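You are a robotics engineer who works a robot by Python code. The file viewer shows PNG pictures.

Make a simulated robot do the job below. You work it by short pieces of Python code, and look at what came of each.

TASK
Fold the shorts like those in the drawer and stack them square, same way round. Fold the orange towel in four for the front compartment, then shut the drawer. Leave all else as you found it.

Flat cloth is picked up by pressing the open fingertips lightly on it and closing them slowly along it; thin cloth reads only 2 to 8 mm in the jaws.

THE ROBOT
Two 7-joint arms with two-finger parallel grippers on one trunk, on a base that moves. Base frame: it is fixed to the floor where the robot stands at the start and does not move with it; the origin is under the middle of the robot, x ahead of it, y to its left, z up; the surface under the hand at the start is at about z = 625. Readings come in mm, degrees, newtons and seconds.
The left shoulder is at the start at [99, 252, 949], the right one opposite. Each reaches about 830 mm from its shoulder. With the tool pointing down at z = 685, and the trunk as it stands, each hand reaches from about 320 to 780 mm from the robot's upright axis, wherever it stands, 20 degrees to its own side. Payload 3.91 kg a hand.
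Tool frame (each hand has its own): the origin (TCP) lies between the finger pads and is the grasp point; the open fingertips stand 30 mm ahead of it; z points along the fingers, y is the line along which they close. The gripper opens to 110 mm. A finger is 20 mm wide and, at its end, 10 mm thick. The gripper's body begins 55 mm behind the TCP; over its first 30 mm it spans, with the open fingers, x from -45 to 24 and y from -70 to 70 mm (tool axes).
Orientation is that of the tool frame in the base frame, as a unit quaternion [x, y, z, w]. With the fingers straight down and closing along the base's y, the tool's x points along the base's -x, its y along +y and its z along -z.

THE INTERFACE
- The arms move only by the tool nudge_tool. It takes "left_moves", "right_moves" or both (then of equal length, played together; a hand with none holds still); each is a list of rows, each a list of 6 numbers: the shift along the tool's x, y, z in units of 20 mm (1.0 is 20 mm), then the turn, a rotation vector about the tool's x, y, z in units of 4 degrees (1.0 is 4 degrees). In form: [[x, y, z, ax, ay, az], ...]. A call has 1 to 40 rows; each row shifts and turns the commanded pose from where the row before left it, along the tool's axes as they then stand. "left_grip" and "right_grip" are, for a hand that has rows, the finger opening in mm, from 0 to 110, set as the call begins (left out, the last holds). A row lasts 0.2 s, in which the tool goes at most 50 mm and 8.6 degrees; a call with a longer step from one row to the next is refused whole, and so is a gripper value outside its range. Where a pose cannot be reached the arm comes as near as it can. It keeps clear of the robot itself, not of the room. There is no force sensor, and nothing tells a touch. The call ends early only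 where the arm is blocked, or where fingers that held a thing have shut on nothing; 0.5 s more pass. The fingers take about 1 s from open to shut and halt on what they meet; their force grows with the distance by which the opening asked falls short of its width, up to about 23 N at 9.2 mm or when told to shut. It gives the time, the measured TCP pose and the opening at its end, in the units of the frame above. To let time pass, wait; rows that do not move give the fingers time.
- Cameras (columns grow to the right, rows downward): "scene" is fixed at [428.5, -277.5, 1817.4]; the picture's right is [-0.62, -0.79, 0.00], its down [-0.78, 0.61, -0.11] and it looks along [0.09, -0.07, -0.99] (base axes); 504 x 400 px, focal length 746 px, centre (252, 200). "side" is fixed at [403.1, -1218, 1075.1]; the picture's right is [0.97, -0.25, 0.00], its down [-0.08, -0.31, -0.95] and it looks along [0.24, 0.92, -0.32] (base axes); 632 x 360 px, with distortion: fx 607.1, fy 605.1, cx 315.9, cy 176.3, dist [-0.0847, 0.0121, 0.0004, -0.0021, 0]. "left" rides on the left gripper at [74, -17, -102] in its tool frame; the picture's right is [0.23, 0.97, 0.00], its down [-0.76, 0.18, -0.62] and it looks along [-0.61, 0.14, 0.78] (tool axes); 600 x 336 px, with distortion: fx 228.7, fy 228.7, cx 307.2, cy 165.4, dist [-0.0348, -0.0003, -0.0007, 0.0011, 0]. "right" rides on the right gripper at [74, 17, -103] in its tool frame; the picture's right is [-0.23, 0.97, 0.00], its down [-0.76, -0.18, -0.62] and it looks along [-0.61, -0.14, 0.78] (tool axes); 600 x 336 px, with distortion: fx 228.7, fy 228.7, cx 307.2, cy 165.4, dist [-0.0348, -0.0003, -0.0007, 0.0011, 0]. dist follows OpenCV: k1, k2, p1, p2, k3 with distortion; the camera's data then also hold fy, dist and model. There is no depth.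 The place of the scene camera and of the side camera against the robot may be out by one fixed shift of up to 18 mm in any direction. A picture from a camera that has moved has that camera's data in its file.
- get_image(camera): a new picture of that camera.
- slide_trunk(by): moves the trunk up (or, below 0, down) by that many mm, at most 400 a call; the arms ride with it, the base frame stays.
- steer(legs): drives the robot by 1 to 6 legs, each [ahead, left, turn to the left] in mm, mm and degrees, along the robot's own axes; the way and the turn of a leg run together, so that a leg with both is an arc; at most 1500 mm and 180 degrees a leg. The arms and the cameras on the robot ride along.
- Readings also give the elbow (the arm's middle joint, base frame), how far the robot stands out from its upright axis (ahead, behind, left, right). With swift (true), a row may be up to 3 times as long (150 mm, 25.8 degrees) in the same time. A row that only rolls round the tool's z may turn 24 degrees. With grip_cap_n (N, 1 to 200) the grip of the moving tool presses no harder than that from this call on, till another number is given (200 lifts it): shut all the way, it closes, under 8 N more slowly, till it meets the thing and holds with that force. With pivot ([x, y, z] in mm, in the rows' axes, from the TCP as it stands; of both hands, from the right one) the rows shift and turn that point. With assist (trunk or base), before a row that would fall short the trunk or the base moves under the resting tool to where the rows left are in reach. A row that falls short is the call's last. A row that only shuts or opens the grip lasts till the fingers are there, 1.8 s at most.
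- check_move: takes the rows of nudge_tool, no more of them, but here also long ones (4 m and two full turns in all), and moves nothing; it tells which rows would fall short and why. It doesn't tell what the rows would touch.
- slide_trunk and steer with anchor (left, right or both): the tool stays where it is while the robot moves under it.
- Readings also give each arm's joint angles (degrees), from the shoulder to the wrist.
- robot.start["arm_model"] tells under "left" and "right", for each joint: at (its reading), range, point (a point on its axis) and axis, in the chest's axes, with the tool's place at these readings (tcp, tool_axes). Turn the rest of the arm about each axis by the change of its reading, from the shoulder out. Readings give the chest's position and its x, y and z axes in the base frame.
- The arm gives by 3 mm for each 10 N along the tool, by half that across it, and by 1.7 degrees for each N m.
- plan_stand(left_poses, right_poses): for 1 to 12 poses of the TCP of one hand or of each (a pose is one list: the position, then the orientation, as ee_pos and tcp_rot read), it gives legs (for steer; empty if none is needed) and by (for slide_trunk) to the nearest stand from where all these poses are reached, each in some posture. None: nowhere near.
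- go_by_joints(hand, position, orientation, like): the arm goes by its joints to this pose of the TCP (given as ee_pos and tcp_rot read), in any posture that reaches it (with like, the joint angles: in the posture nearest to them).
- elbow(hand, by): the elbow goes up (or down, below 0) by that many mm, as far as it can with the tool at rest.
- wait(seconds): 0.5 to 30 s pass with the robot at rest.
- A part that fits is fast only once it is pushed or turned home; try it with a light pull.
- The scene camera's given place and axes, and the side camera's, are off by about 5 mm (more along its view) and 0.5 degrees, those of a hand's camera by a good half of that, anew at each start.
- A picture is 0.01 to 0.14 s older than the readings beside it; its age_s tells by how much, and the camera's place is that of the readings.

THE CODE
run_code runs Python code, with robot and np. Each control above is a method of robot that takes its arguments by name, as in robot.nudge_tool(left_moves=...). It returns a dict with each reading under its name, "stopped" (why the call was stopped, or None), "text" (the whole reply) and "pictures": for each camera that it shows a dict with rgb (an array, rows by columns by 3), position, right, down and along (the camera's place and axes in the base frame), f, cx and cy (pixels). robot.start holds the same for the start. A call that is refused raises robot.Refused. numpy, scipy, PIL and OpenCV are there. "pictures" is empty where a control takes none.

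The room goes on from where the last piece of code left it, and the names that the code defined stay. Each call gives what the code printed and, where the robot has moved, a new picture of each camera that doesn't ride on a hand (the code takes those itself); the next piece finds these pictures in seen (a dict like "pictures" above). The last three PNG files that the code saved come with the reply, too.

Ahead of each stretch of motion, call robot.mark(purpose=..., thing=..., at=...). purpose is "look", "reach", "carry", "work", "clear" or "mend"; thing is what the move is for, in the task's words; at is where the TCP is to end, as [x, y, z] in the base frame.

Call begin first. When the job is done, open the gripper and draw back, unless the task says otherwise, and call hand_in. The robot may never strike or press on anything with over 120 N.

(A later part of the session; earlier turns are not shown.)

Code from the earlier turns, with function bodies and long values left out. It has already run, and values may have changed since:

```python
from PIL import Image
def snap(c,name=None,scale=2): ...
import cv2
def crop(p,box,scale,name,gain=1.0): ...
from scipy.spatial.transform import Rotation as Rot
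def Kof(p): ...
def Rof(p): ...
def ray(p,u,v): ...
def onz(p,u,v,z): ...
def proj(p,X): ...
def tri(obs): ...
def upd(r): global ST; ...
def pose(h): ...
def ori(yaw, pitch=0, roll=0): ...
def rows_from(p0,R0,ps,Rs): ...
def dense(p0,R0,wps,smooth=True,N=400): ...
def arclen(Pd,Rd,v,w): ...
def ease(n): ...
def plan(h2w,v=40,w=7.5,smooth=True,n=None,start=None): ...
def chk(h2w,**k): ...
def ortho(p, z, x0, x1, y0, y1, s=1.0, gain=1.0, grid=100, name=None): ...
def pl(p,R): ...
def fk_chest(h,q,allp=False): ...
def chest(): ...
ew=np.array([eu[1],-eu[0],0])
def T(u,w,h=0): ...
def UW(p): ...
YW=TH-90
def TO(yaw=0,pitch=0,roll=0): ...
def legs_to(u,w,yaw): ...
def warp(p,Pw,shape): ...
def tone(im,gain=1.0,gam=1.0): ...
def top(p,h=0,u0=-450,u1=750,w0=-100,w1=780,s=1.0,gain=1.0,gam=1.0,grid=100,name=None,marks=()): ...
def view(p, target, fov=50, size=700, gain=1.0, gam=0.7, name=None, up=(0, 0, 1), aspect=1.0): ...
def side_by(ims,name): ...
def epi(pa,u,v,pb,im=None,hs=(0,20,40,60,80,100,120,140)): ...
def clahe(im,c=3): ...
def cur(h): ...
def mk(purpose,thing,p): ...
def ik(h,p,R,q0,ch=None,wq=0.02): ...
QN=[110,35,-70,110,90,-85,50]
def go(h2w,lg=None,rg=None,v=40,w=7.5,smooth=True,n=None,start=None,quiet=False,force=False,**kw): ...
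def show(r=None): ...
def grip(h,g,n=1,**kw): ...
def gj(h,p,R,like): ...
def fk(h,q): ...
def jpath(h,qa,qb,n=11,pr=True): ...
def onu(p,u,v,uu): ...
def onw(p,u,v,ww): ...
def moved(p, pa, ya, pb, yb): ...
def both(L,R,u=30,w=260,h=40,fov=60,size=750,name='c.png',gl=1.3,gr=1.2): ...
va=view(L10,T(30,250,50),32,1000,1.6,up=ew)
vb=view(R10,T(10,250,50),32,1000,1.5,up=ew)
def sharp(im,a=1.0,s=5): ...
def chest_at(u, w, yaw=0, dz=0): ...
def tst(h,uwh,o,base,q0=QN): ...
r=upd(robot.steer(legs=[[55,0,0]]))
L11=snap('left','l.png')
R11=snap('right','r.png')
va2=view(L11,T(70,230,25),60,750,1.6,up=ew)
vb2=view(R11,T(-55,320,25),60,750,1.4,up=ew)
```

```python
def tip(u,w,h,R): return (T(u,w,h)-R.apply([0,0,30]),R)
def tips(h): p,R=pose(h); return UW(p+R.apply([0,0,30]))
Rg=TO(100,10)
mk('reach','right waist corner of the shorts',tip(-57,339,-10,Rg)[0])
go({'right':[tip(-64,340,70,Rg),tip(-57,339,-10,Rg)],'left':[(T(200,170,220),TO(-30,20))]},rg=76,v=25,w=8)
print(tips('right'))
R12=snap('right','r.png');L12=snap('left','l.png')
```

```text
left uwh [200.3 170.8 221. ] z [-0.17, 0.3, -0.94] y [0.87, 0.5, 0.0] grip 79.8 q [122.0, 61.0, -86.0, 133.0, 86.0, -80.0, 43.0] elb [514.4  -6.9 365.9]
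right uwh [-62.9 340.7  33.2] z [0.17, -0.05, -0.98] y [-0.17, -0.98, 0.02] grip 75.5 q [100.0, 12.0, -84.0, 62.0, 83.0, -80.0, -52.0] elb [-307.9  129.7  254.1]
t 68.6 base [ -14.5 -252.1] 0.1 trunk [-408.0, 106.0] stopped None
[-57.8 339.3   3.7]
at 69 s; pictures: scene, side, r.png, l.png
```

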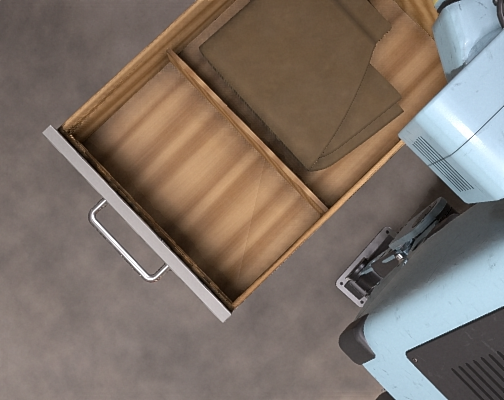

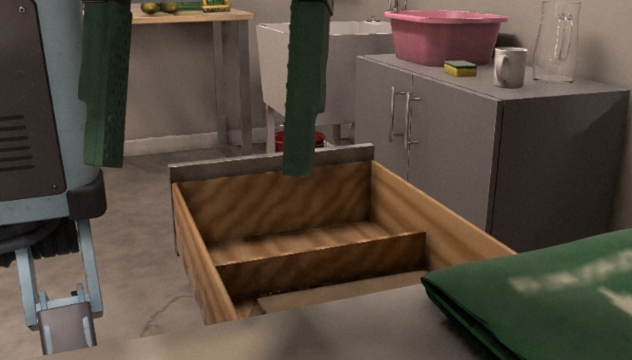

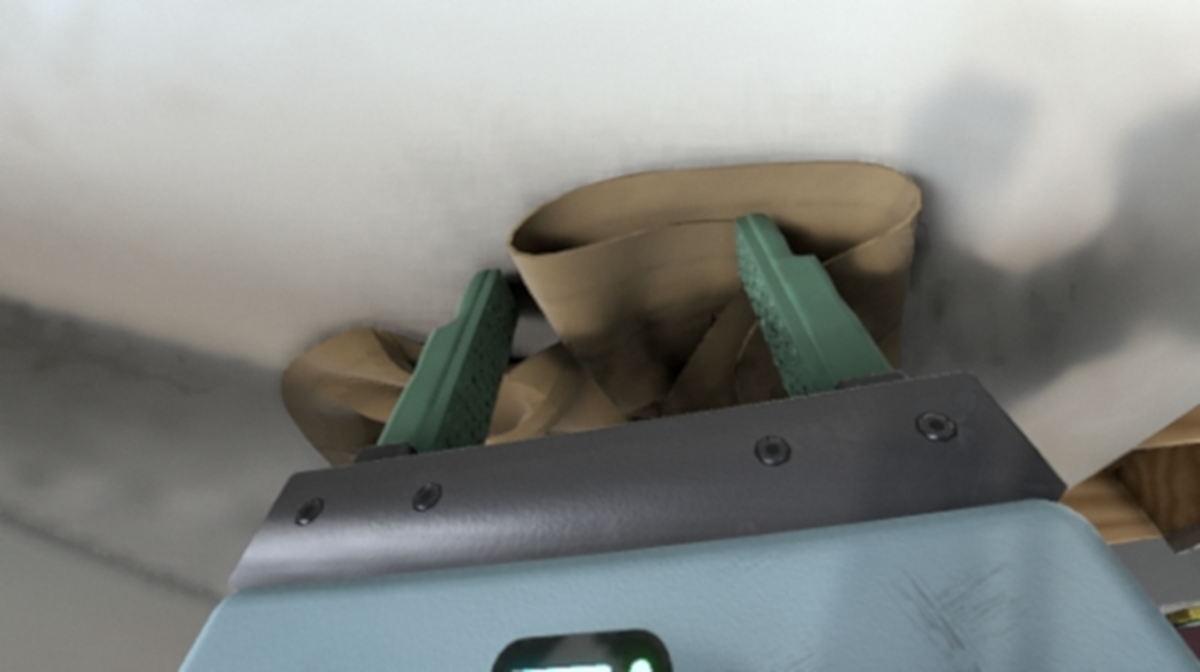

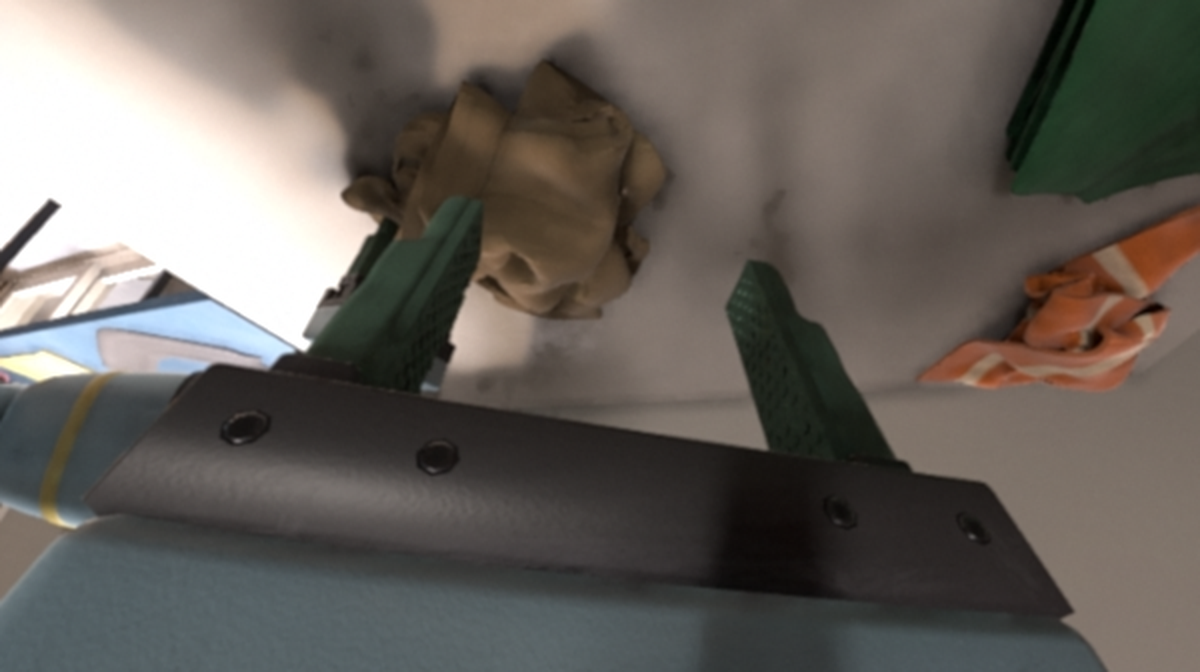

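```python
CMD={'right':tip(-57,339,-10,Rg),'left':(T(200,170,220),TO(-30,20))}
def sync():
    for h in('left','right'): CMD[h]=pose(h)
def go(h2w,lg=None,rg=None,v=40,w=7.5,smooth=True,n=None,quiet=False,force=False,**kw):
    a=plan(h2w,v=v,w=w,smooth=smooth,n=n,start=CMD)
    N=len(a[list(h2w)[0]+'_moves'])
    if not force:
        c=robot.check_move(**{k:x[:40] for k,x in a.items()})
        if 'every row is in reach' not in c['text'] or 'short' in c['text']: raise RuntimeError(c['text'])
    if lg is not None:a['left_grip']=lg
    if rg is not None:a['right_grip']=rg
    for i in range(0,N,40):
        b={k:(x[i:i+40] if k.endswith('moves') else x) for k,x in a.items()}
        r=upd(robot.nudge_tool(**b,**kw))
        if r['stopped']: print('STOPPED',r['stopped']); sync(); show(); raise RuntimeError('stopped')
    for h,wps in h2w.items():
        R=[x[1] for x in wps if x[1] is not None]; CMD[h]=(np.array(wps[-1][0],float),R[-1] if R else CMD[h][1])
    if not quiet:
        show(); print('off cmd',{h:np.round(UW(pose(h)[0])-UW(CMD[h][0]),1).tolist() for h in h2w})
    return r
def chk(h2w,**k):
    a=plan(h2w,start=CMD,**k); r=robot.check_move(**a); print(len(list(a.values())[0]),'rows:',r['text']); return r
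def steer(legs,**k):
    r=upd(robot.steer(legs=[[float(x) for x in l] for l in legs],**k)); sync(); show(); return r
go({'right':[tip(-57,339,1,Rg)]})
grip('right',0)
print(tips('right'))
R13=snap('right','r.png')
```

```text
left uwh [200.6 171.6 221.1] z [-0.17, 0.3, -0.94] y [0.87, 0.5, 0.0] grip 79.8 q [122.0, 61.0, -86.0, 133.0, 86.0, -80.0, 43.0] elb [514.4  -6.9 365.9]
right uwh [-62.4 340.2  33.8] z [0.17, -0.04, -0.98] y [-0.17, -0.98, 0.01] grip 75.8 q [100.0, 13.0, -83.0, 63.0, 83.0, -80.0, -51.0] elb [-309.6  129.5  253.9]
t 69.3 base [ -14.4 -252. ] 0.2 trunk [-408.0, 106.0] stopped None
off cmd {'right': [-0.3, 0.3, 3.3]}
grip [8.2] None
[-56.8 338.8   4.8]
at 71 s; pictures: scene, side, r.png
```

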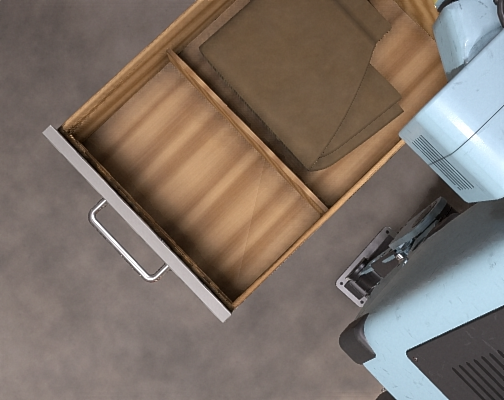

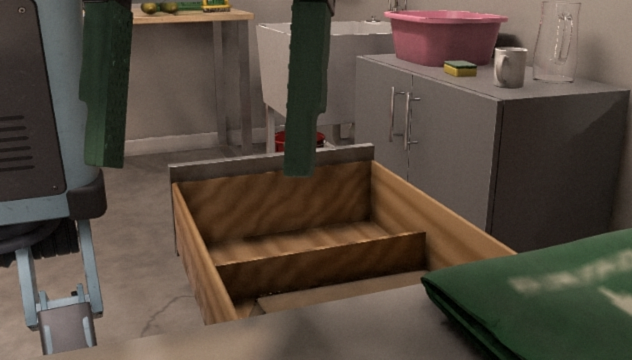

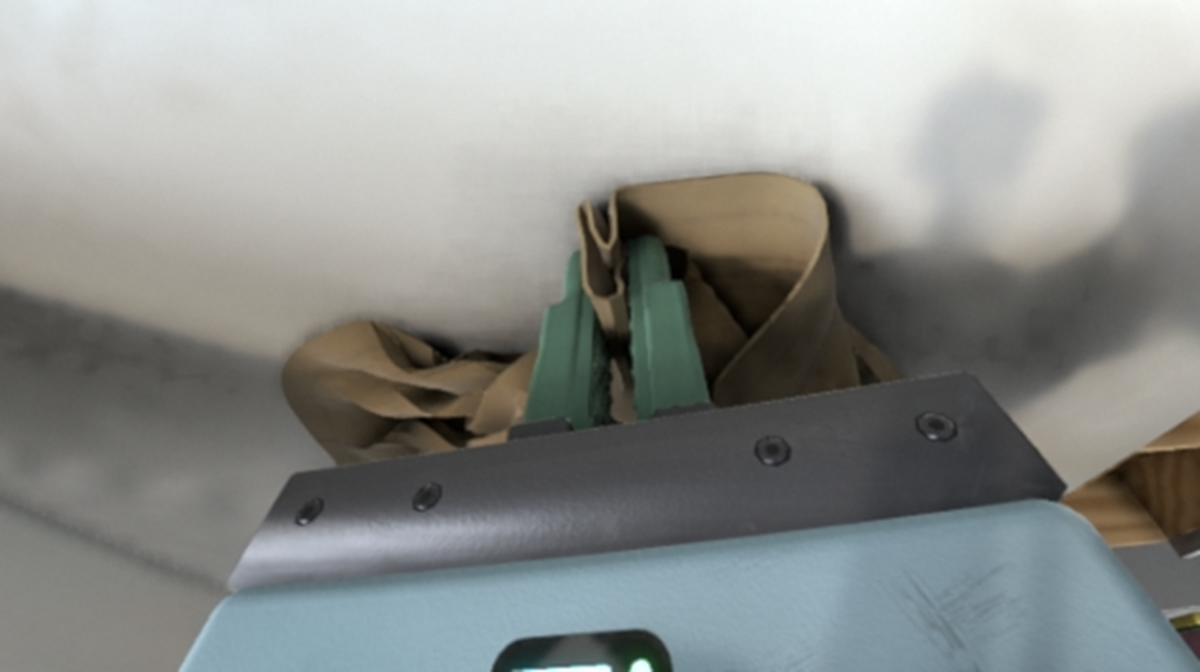

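```python
a={'right':[(T(-55,325,200),TO(85,15)),(T(-40,290,540),TO(25,35))],'left':[(T(210,90,280),TO(-45,65))]}
mk('work','shorts',T(-40,290,540))
go(a,v=32,w=6)
R14=snap('right','r.png');L14=snap('left','l.png')
v14=view(L14,T(-30,280,260),60,1000,1.3,gam=.8); Image.fromarray(clahe(v14['rgb'],2)).save('c.png')
```

```text
Traceback (most recent call last):
  File "code36", line 4, in <module>
    go(a,v=32,w=6)
    ~~^^^^^^^^^^^^
  File "code35", line 10, in go
    if 'every row is in reach' not in c['text'] or 'short' in c['text']: raise RuntimeError(c['text'])
                                                                         ^^^^^^^^^^^^^^^^^^^^^^^^^^^^^
RuntimeError: left hand would fall short: row 7, 8, 9, 10, 11, 12, 13, 14, 15, 16, 17 (row 7: joint 4 at its end (1 is at the shoulder); short by 4.0 mm and 2.0 degrees; the last pose is in reach with the trunk moved by -200.0 mm; with assist the robot looks for a place from which the rows are in reach)
at 71 s; pictures: scene, side
```

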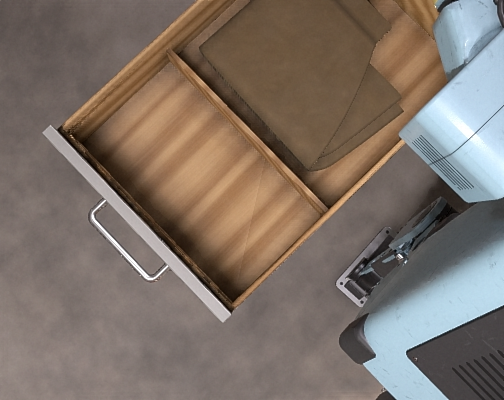

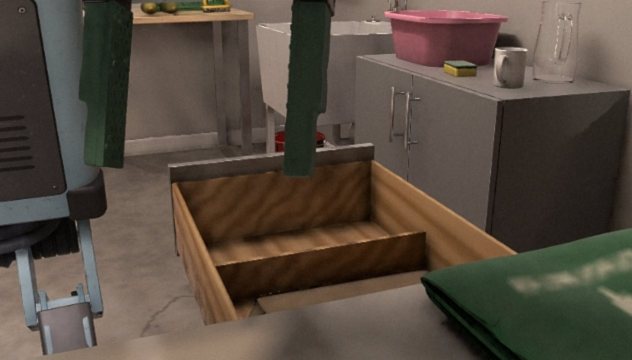

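```python
a={'right':[(T(-55,330,200),TO(80,15)),(T(-70,370,540),TO(0,40))],'left':[(T(170,170,270),TO(-48,58))]}
mk('work','shorts',T(-70,370,540))
go(a,v=32,w=6)
R14=snap('right','r.png');L14=snap('left','l.png')
v14=view(L14,T(-70,360,260),60,1000,1.3,gam=.8); Image.fromarray(clahe(v14['rgb'],2)).save('c.png')
```

```text
left uwh [169.8 170.6 270.4] z [-0.63, 0.56, -0.53] y [0.67, 0.75, 0.0] grip 79.8 q [113.0, 77.0, -80.0, 143.0, 73.0, -41.0, 27.0] elb [555.2 -91.3 341.9]
right uwh [-70.4 371.1 539.9] z [-0.0, 0.64, -0.77] y [1.0, -0.0, -0.0] grip 6.0 q [145.0, 7.0, -72.0, 57.0, 72.0, -98.0, 48.0] elb [-277.3   97.4  512.9]
t 76.7 base [ -14.4 -252. ] 0.1 trunk [-408.0, 106.0] stopped None
off cmd {'right': [-0.4, 1.1, -0.1], 'left': [-0.2, 0.6, 0.4]}
at 77 s; pictures: scene, side, r.png, l.png, c.png
```

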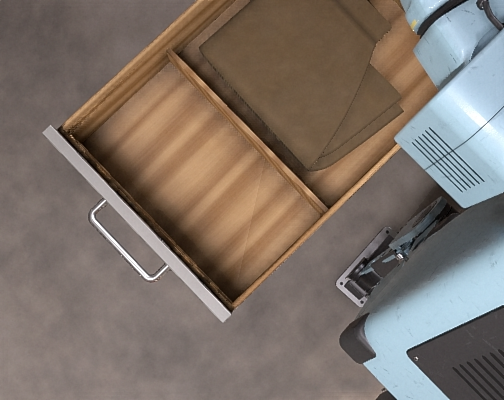

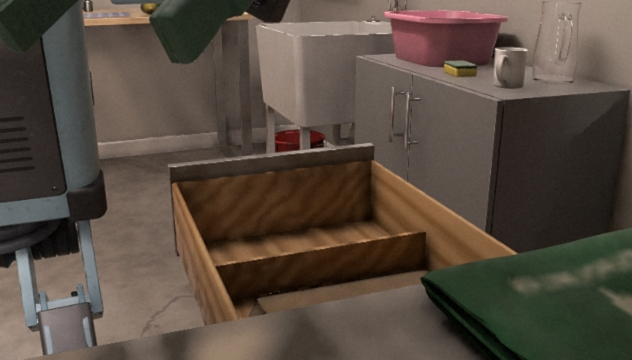

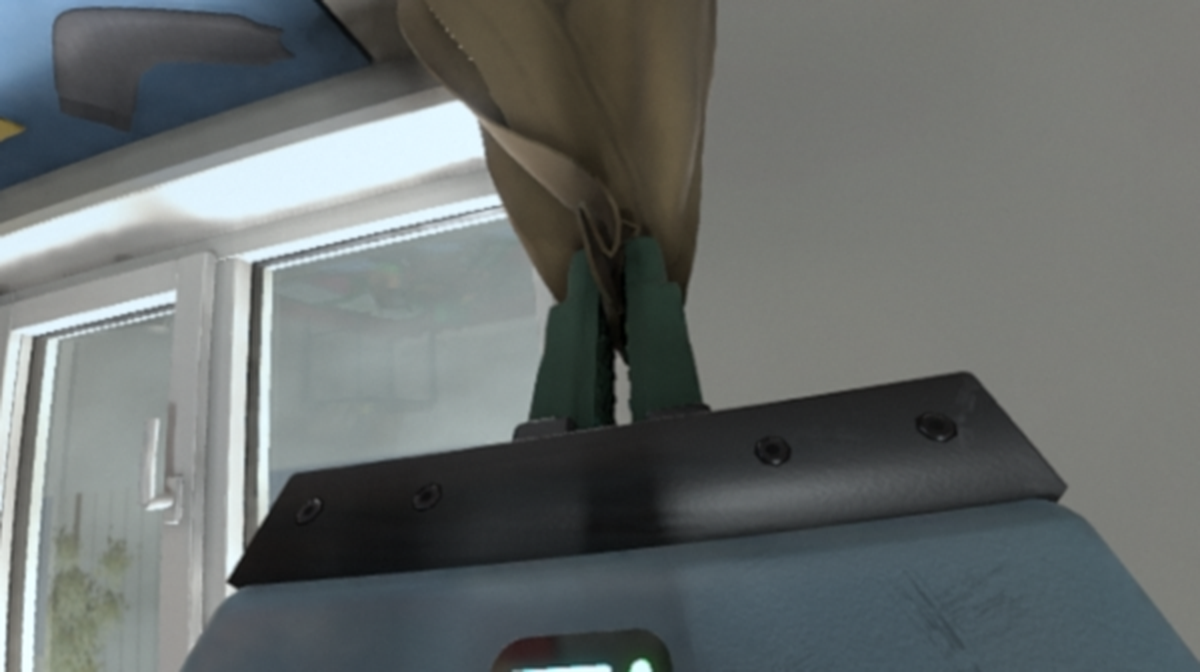

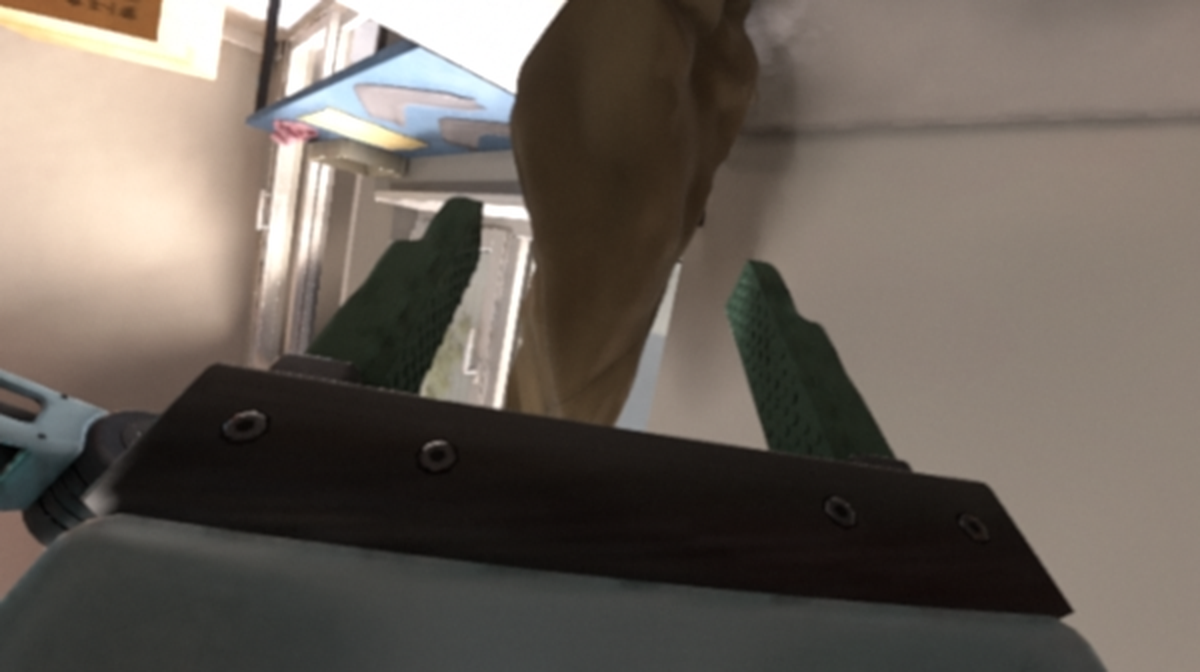

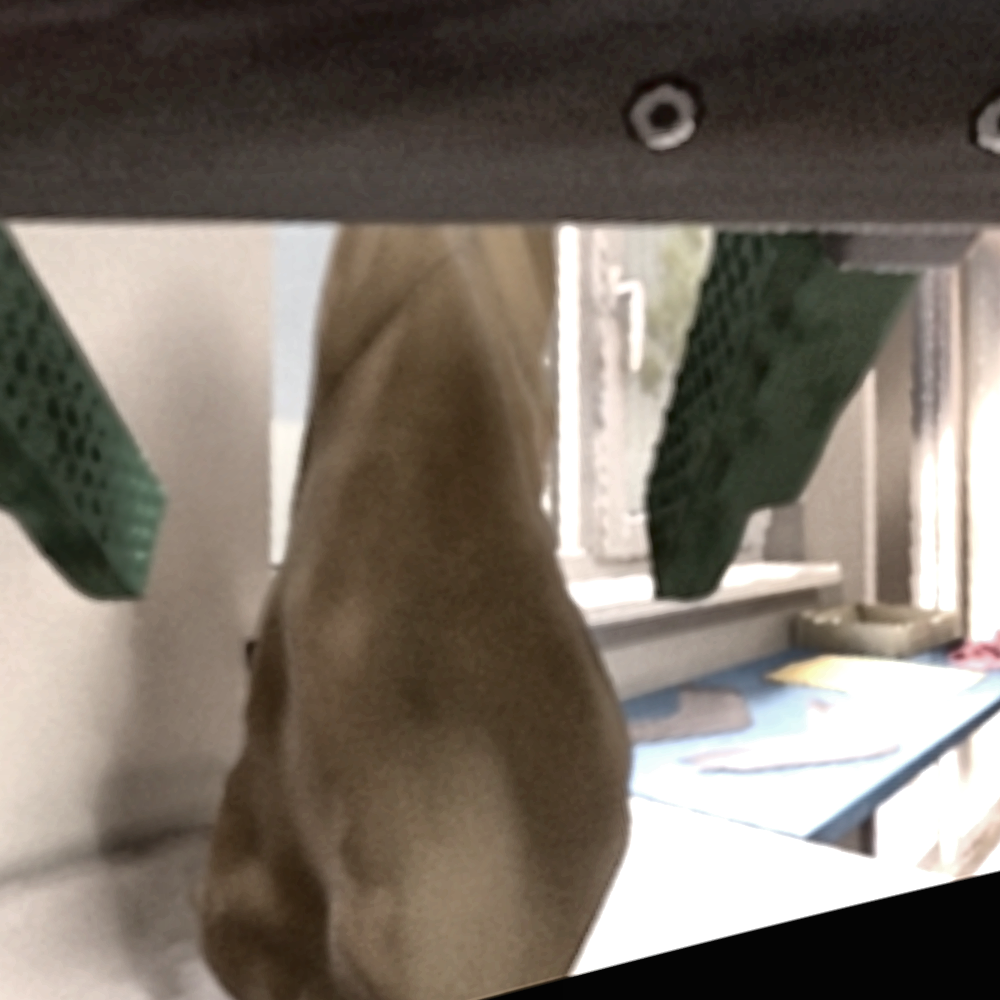

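```python
a={'right':[(T(-70,350,720),TO(-10,58))],'left':[(T(190,185,400),TO(-55,62))]}
mk('work','shorts',T(-70,350,720))
go(a,v=30,w=6)
R15=snap('right','r.png');L15=snap('left','l.png')
v15=view(L15,T(-70,360,400),60,1000,1.3,gam=.8); Image.fromarray(clahe(v15['rgb'],2)).save('c.png')
```

```text
Traceback (most recent call last):
  File "code38", line 4, in <module>
    go(a,v=30,w=6)
    ~~^^^^^^^^^^^^
  File "code35", line 10, in go
    if 'every row is in reach' not in c['text'] or 'short' in c['text']: raise RuntimeError(c['text'])
                                                                         ^^^^^^^^^^^^^^^^^^^^^^^^^^^^^
RuntimeError: right hand would fall short: row 6, 7, 8 (row 6: the arm would meet the robot's body; short by 9.0 mm and 1.0 degrees; the last pose is in reach with the trunk moved by 50.0 mm; with assist the robot looks for a place from which the rows are in reach)
at 77 s; pictures: scene, side
```

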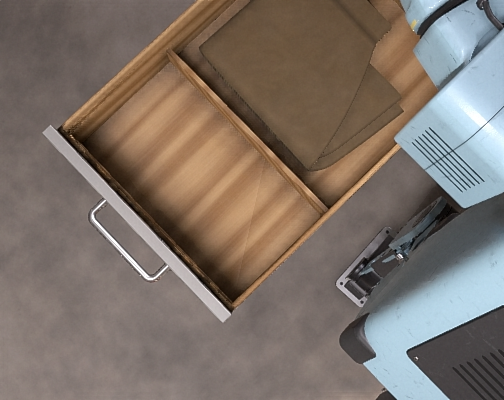

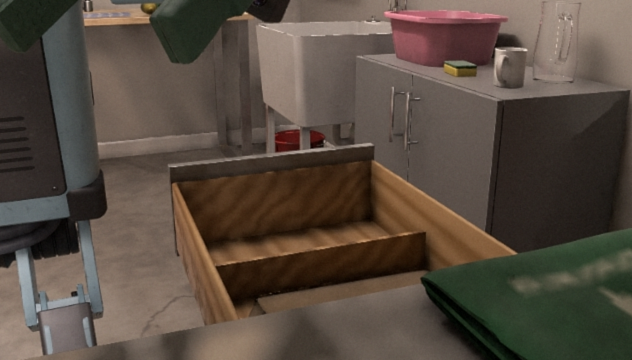

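```python
a={'right':[(T(-130,360,710),TO(5,62))],'left':[(T(140,185,400),TO(-55,62))]}
mk('work','shorts',T(-130,360,710))
go(a,v=30,w=6)
R15=snap('right','r.png');L15=snap('left','l.png')
v15=view(L15,T(-130,360,400),60,1000,1.3,gam=.8); Image.fromarray(clahe(v15['rgb'],2)).save('c.png')
```

```text
left uwh [140.1 184.5 400.9] z [-0.73, 0.5, -0.47] y [0.57, 0.82, 0.0] grip 79.8 q [128.0, 68.0, -72.0, 131.0, 98.0, -48.0, 16.0] elb [534.4 -44.1 381.9]
right uwh [-130.1  360.1  710.7] z [0.08, 0.88, -0.47] y [1.0, -0.09, -0.0] grip 6.0 q [158.0, 10.0, -70.0, 48.0, 68.0, -86.0, 32.0] elb [-297.5   50.2  573.1]
t 79.2 base [ -14.4 -252. ] 0.1 trunk [-408.0, 106.0] stopped None
off cmd {'right': [-0.1, 0.1, 0.7], 'left': [0.1, -0.5, 0.9]}
at 79 s; pictures: scene, side, r.png, l.png, c.png
```

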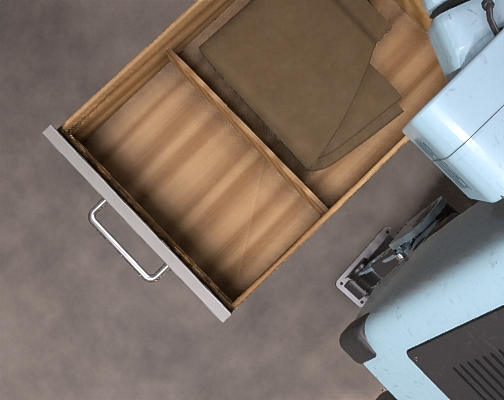

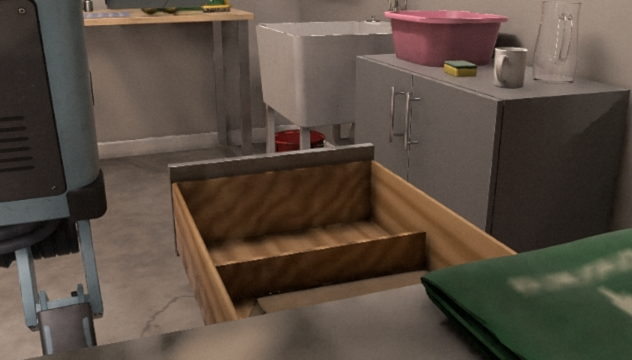

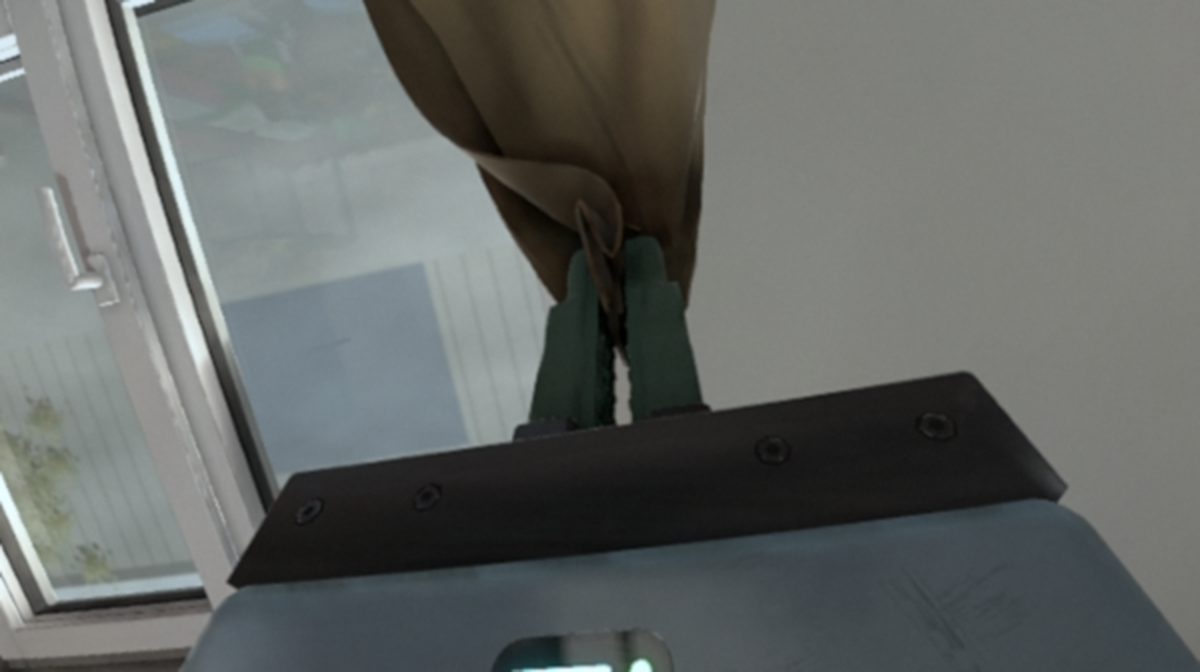

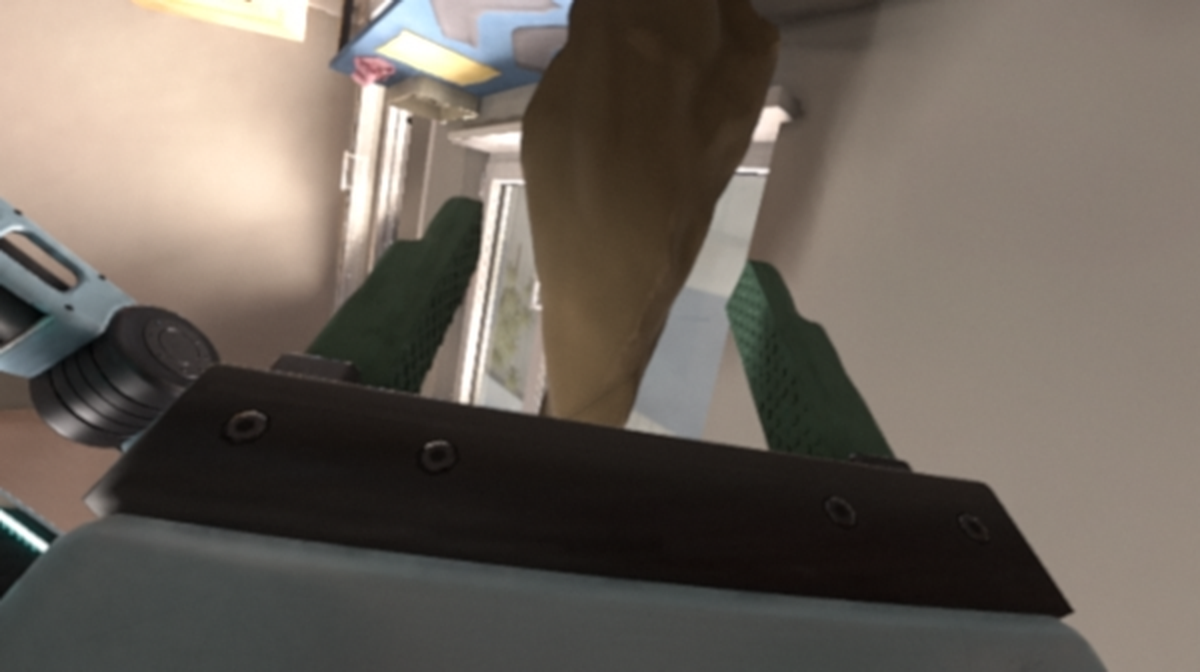

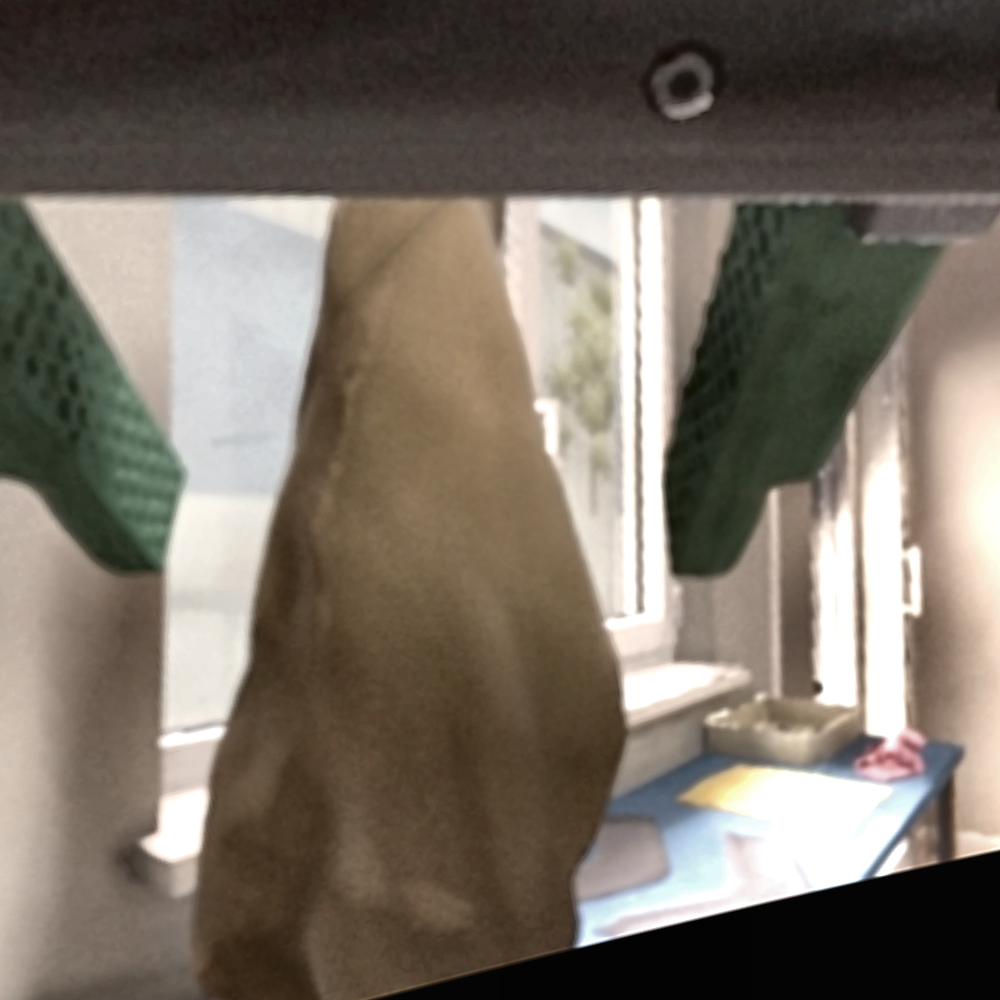

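```python
def zoom(p,box,s,g=1.5,rot=True):
    im=tone(p['rgb'][box[1]:box[3],box[0]:box[2]],g,.8); im=cv2.resize(im,None,fx=s,fy=s,interpolation=cv2.INTER_CUBIC)
    im=sharp(clahe(im,3),1,s*1.2)
    return im[::-1,::-1].copy() if rot else im
side_by([zoom(R14,(180,0,380,190),4),zoom(R15,(170,0,370,190),4)],'a.png')
side_by([zoom(L14,(240,0,400,220),4.5),zoom(L15,(240,0,400,220),4.5)],'b.png')
```

```text
at 79 s; pictures: a.png, b.png
```

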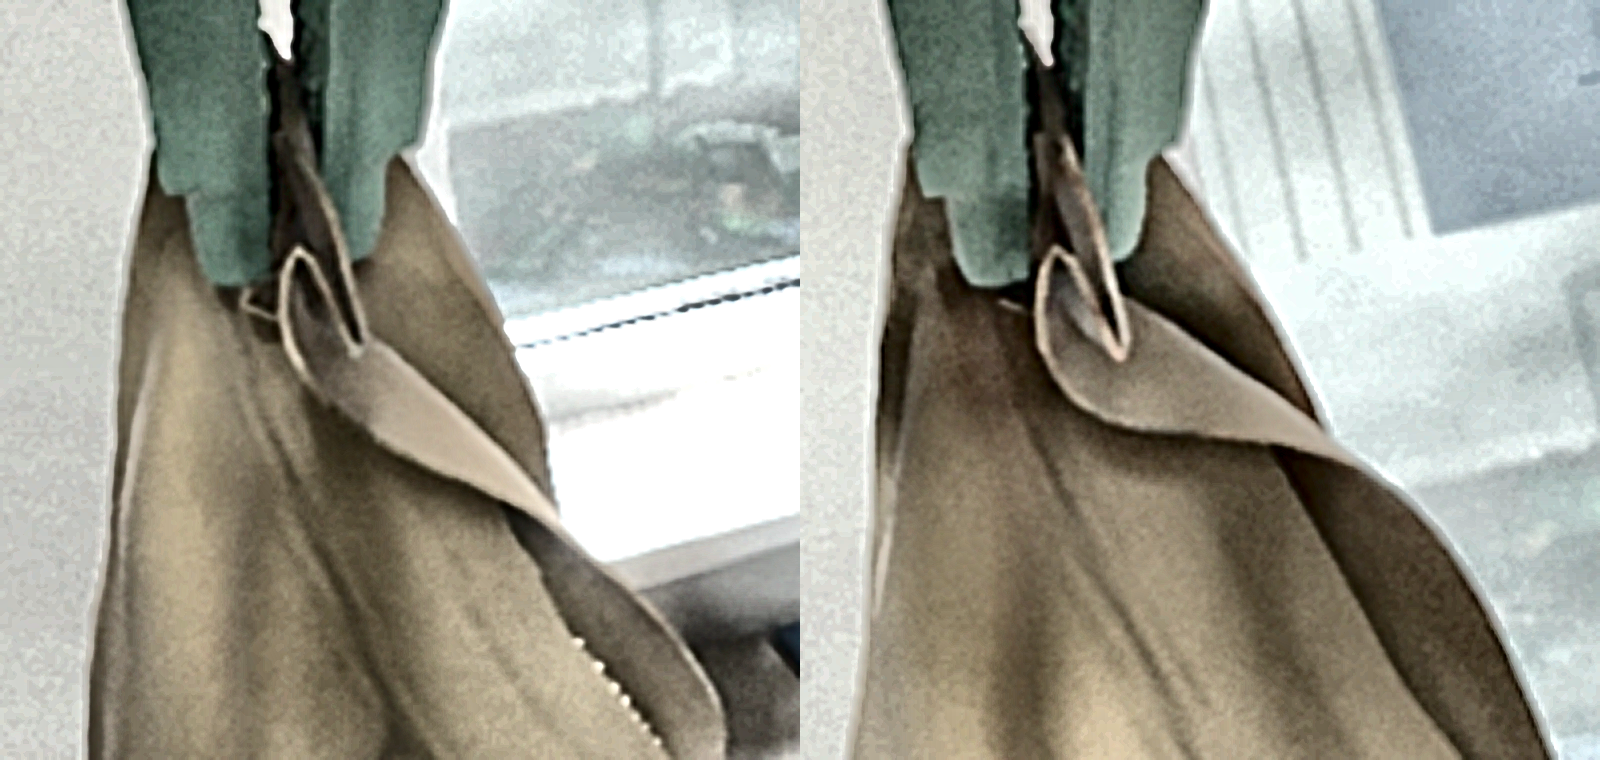

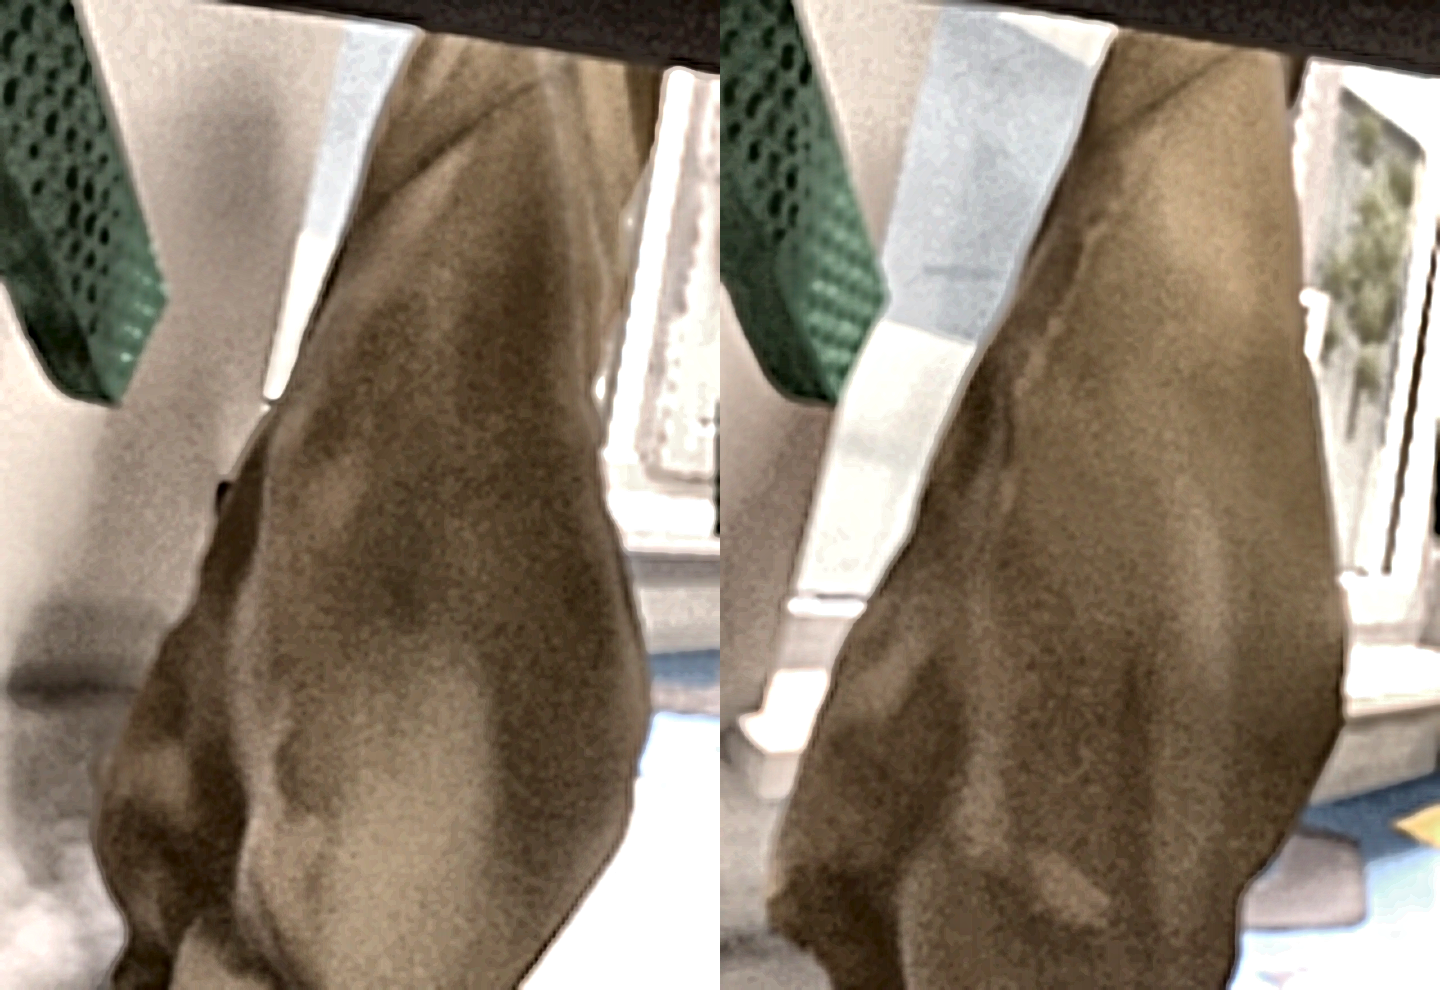

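```python
def rz(a): return Rot.from_euler('z',a,degrees=True)
a={'right':[(T(-120,340,620),TO(5,42)*rz(100))],'left':[(T(110,170,330),TO(-50,62))]}
mk('work','shorts',T(-120,340,620))
go(a,v=30,w=6.5)
R16=snap('right','r.png');L16=snap('left','l.png')
v16=view(L16,T(-120,340,330),60,1000,1.3,gam=.8); Image.fromarray(clahe(v16['rgb'],2)).save('c.png')
```

```text
left uwh [109.6 170.1 330.4] z [-0.68, 0.57, -0.47] y [0.64, 0.77, -0.0] grip 79.8 q [122.0, 65.0, -78.0, 142.0, 70.0, -46.0, 40.0] elb [527.6 -29.8 365. ]
right uwh [-120.5  340.3  619.9] z [0.06, 0.66, -0.75] y [-0.11, 0.75, 0.66] grip 6.0 q [149.0, 9.0, -59.0, 54.0, 67.0, -106.0, 136.0] elb [-294.8   81.6  536. ]
t 83.9 base [ -14.4 -252. ] 0.1 trunk [-408.0, 106.0] stopped None
off cmd {'right': [-0.5, 0.3, -0.1], 'left': [-0.4, 0.1, 0.4]}
at 84 s; pictures: scene, side, r.png, l.png, c.png
```

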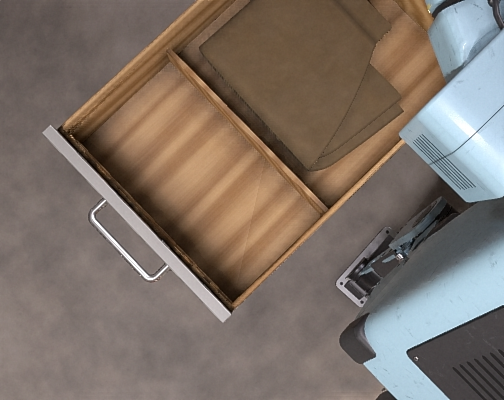

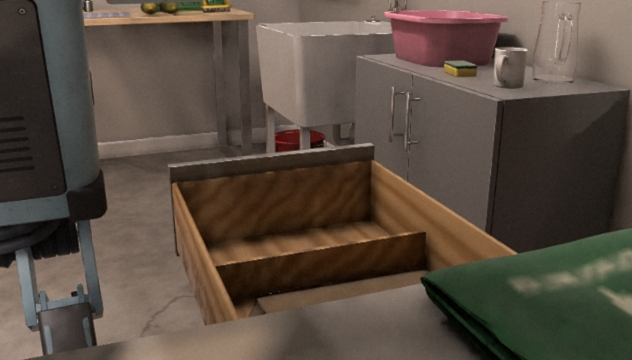

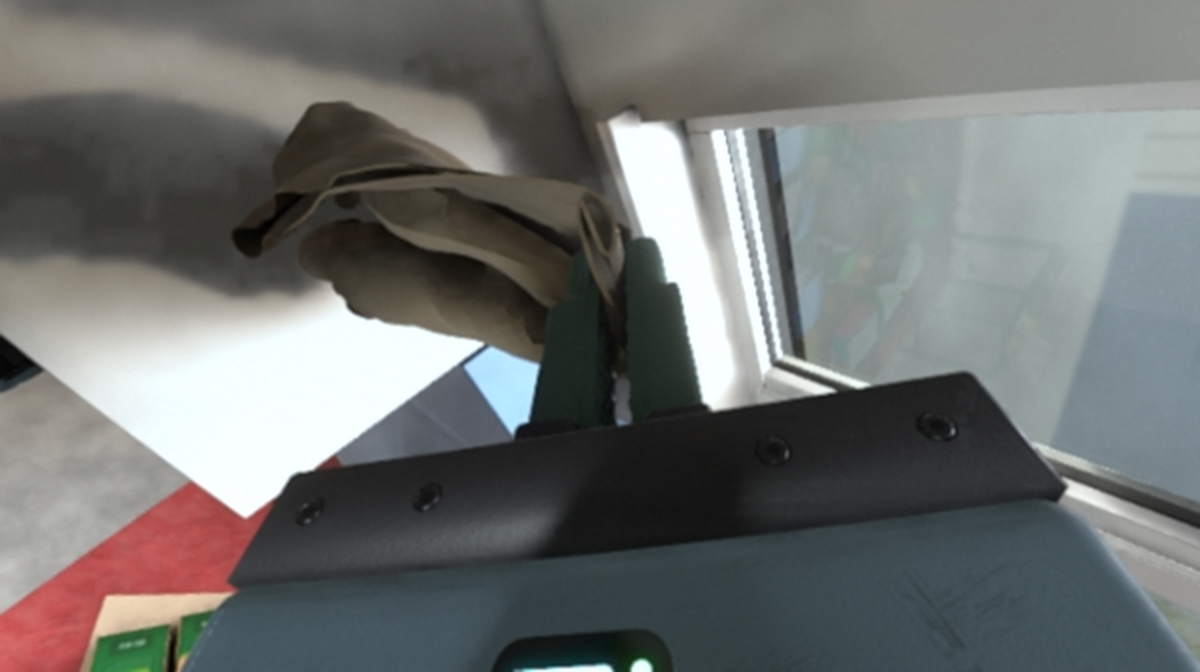

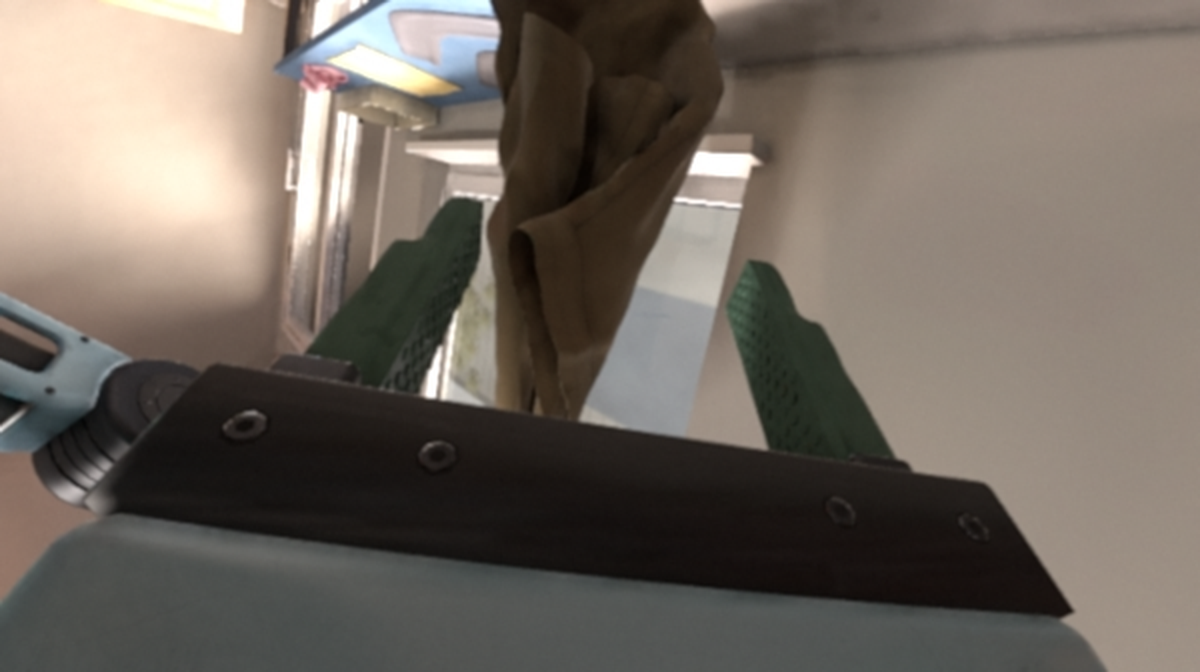

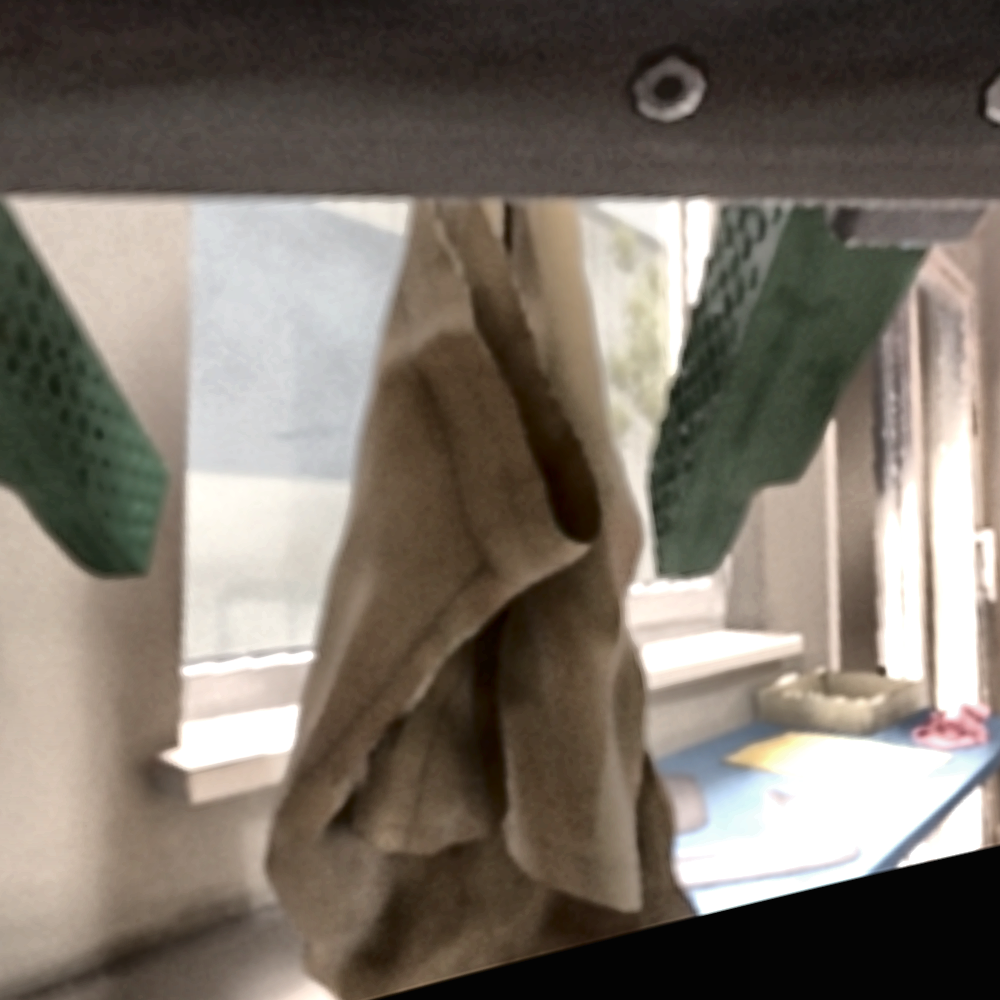

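```python
Image.fromarray(zoom(R16,(100,40,240,170),7,rot=False)).save('a.png')
Image.fromarray(zoom(L16,(230,60,370,220),7)).save('b.png')
for n,a_,b_ in [('P1',(585,544),(245/2,256/2)),('P1b',(598,520),(233/2,238/2)),('seam',(505,590),(275/2,192/2)),('seam',(505,590),(270/2,210/2))]:
    X,e=tri([(v16,*a_),(R16,*b_)]); print(n,UW(X),e)
```

```text
P1 [-90.8 261.1 310.9] [8.7, 8.7]
P1b [-81.  257.3 319.1] [1.3, 1.3]
seam [-69.3 295.3 291.7] [0.3, 0.3]
seam [-74.  290.3 291.9] [6.6, 6.6]
at 84 s; pictures: a.png, b.png
```

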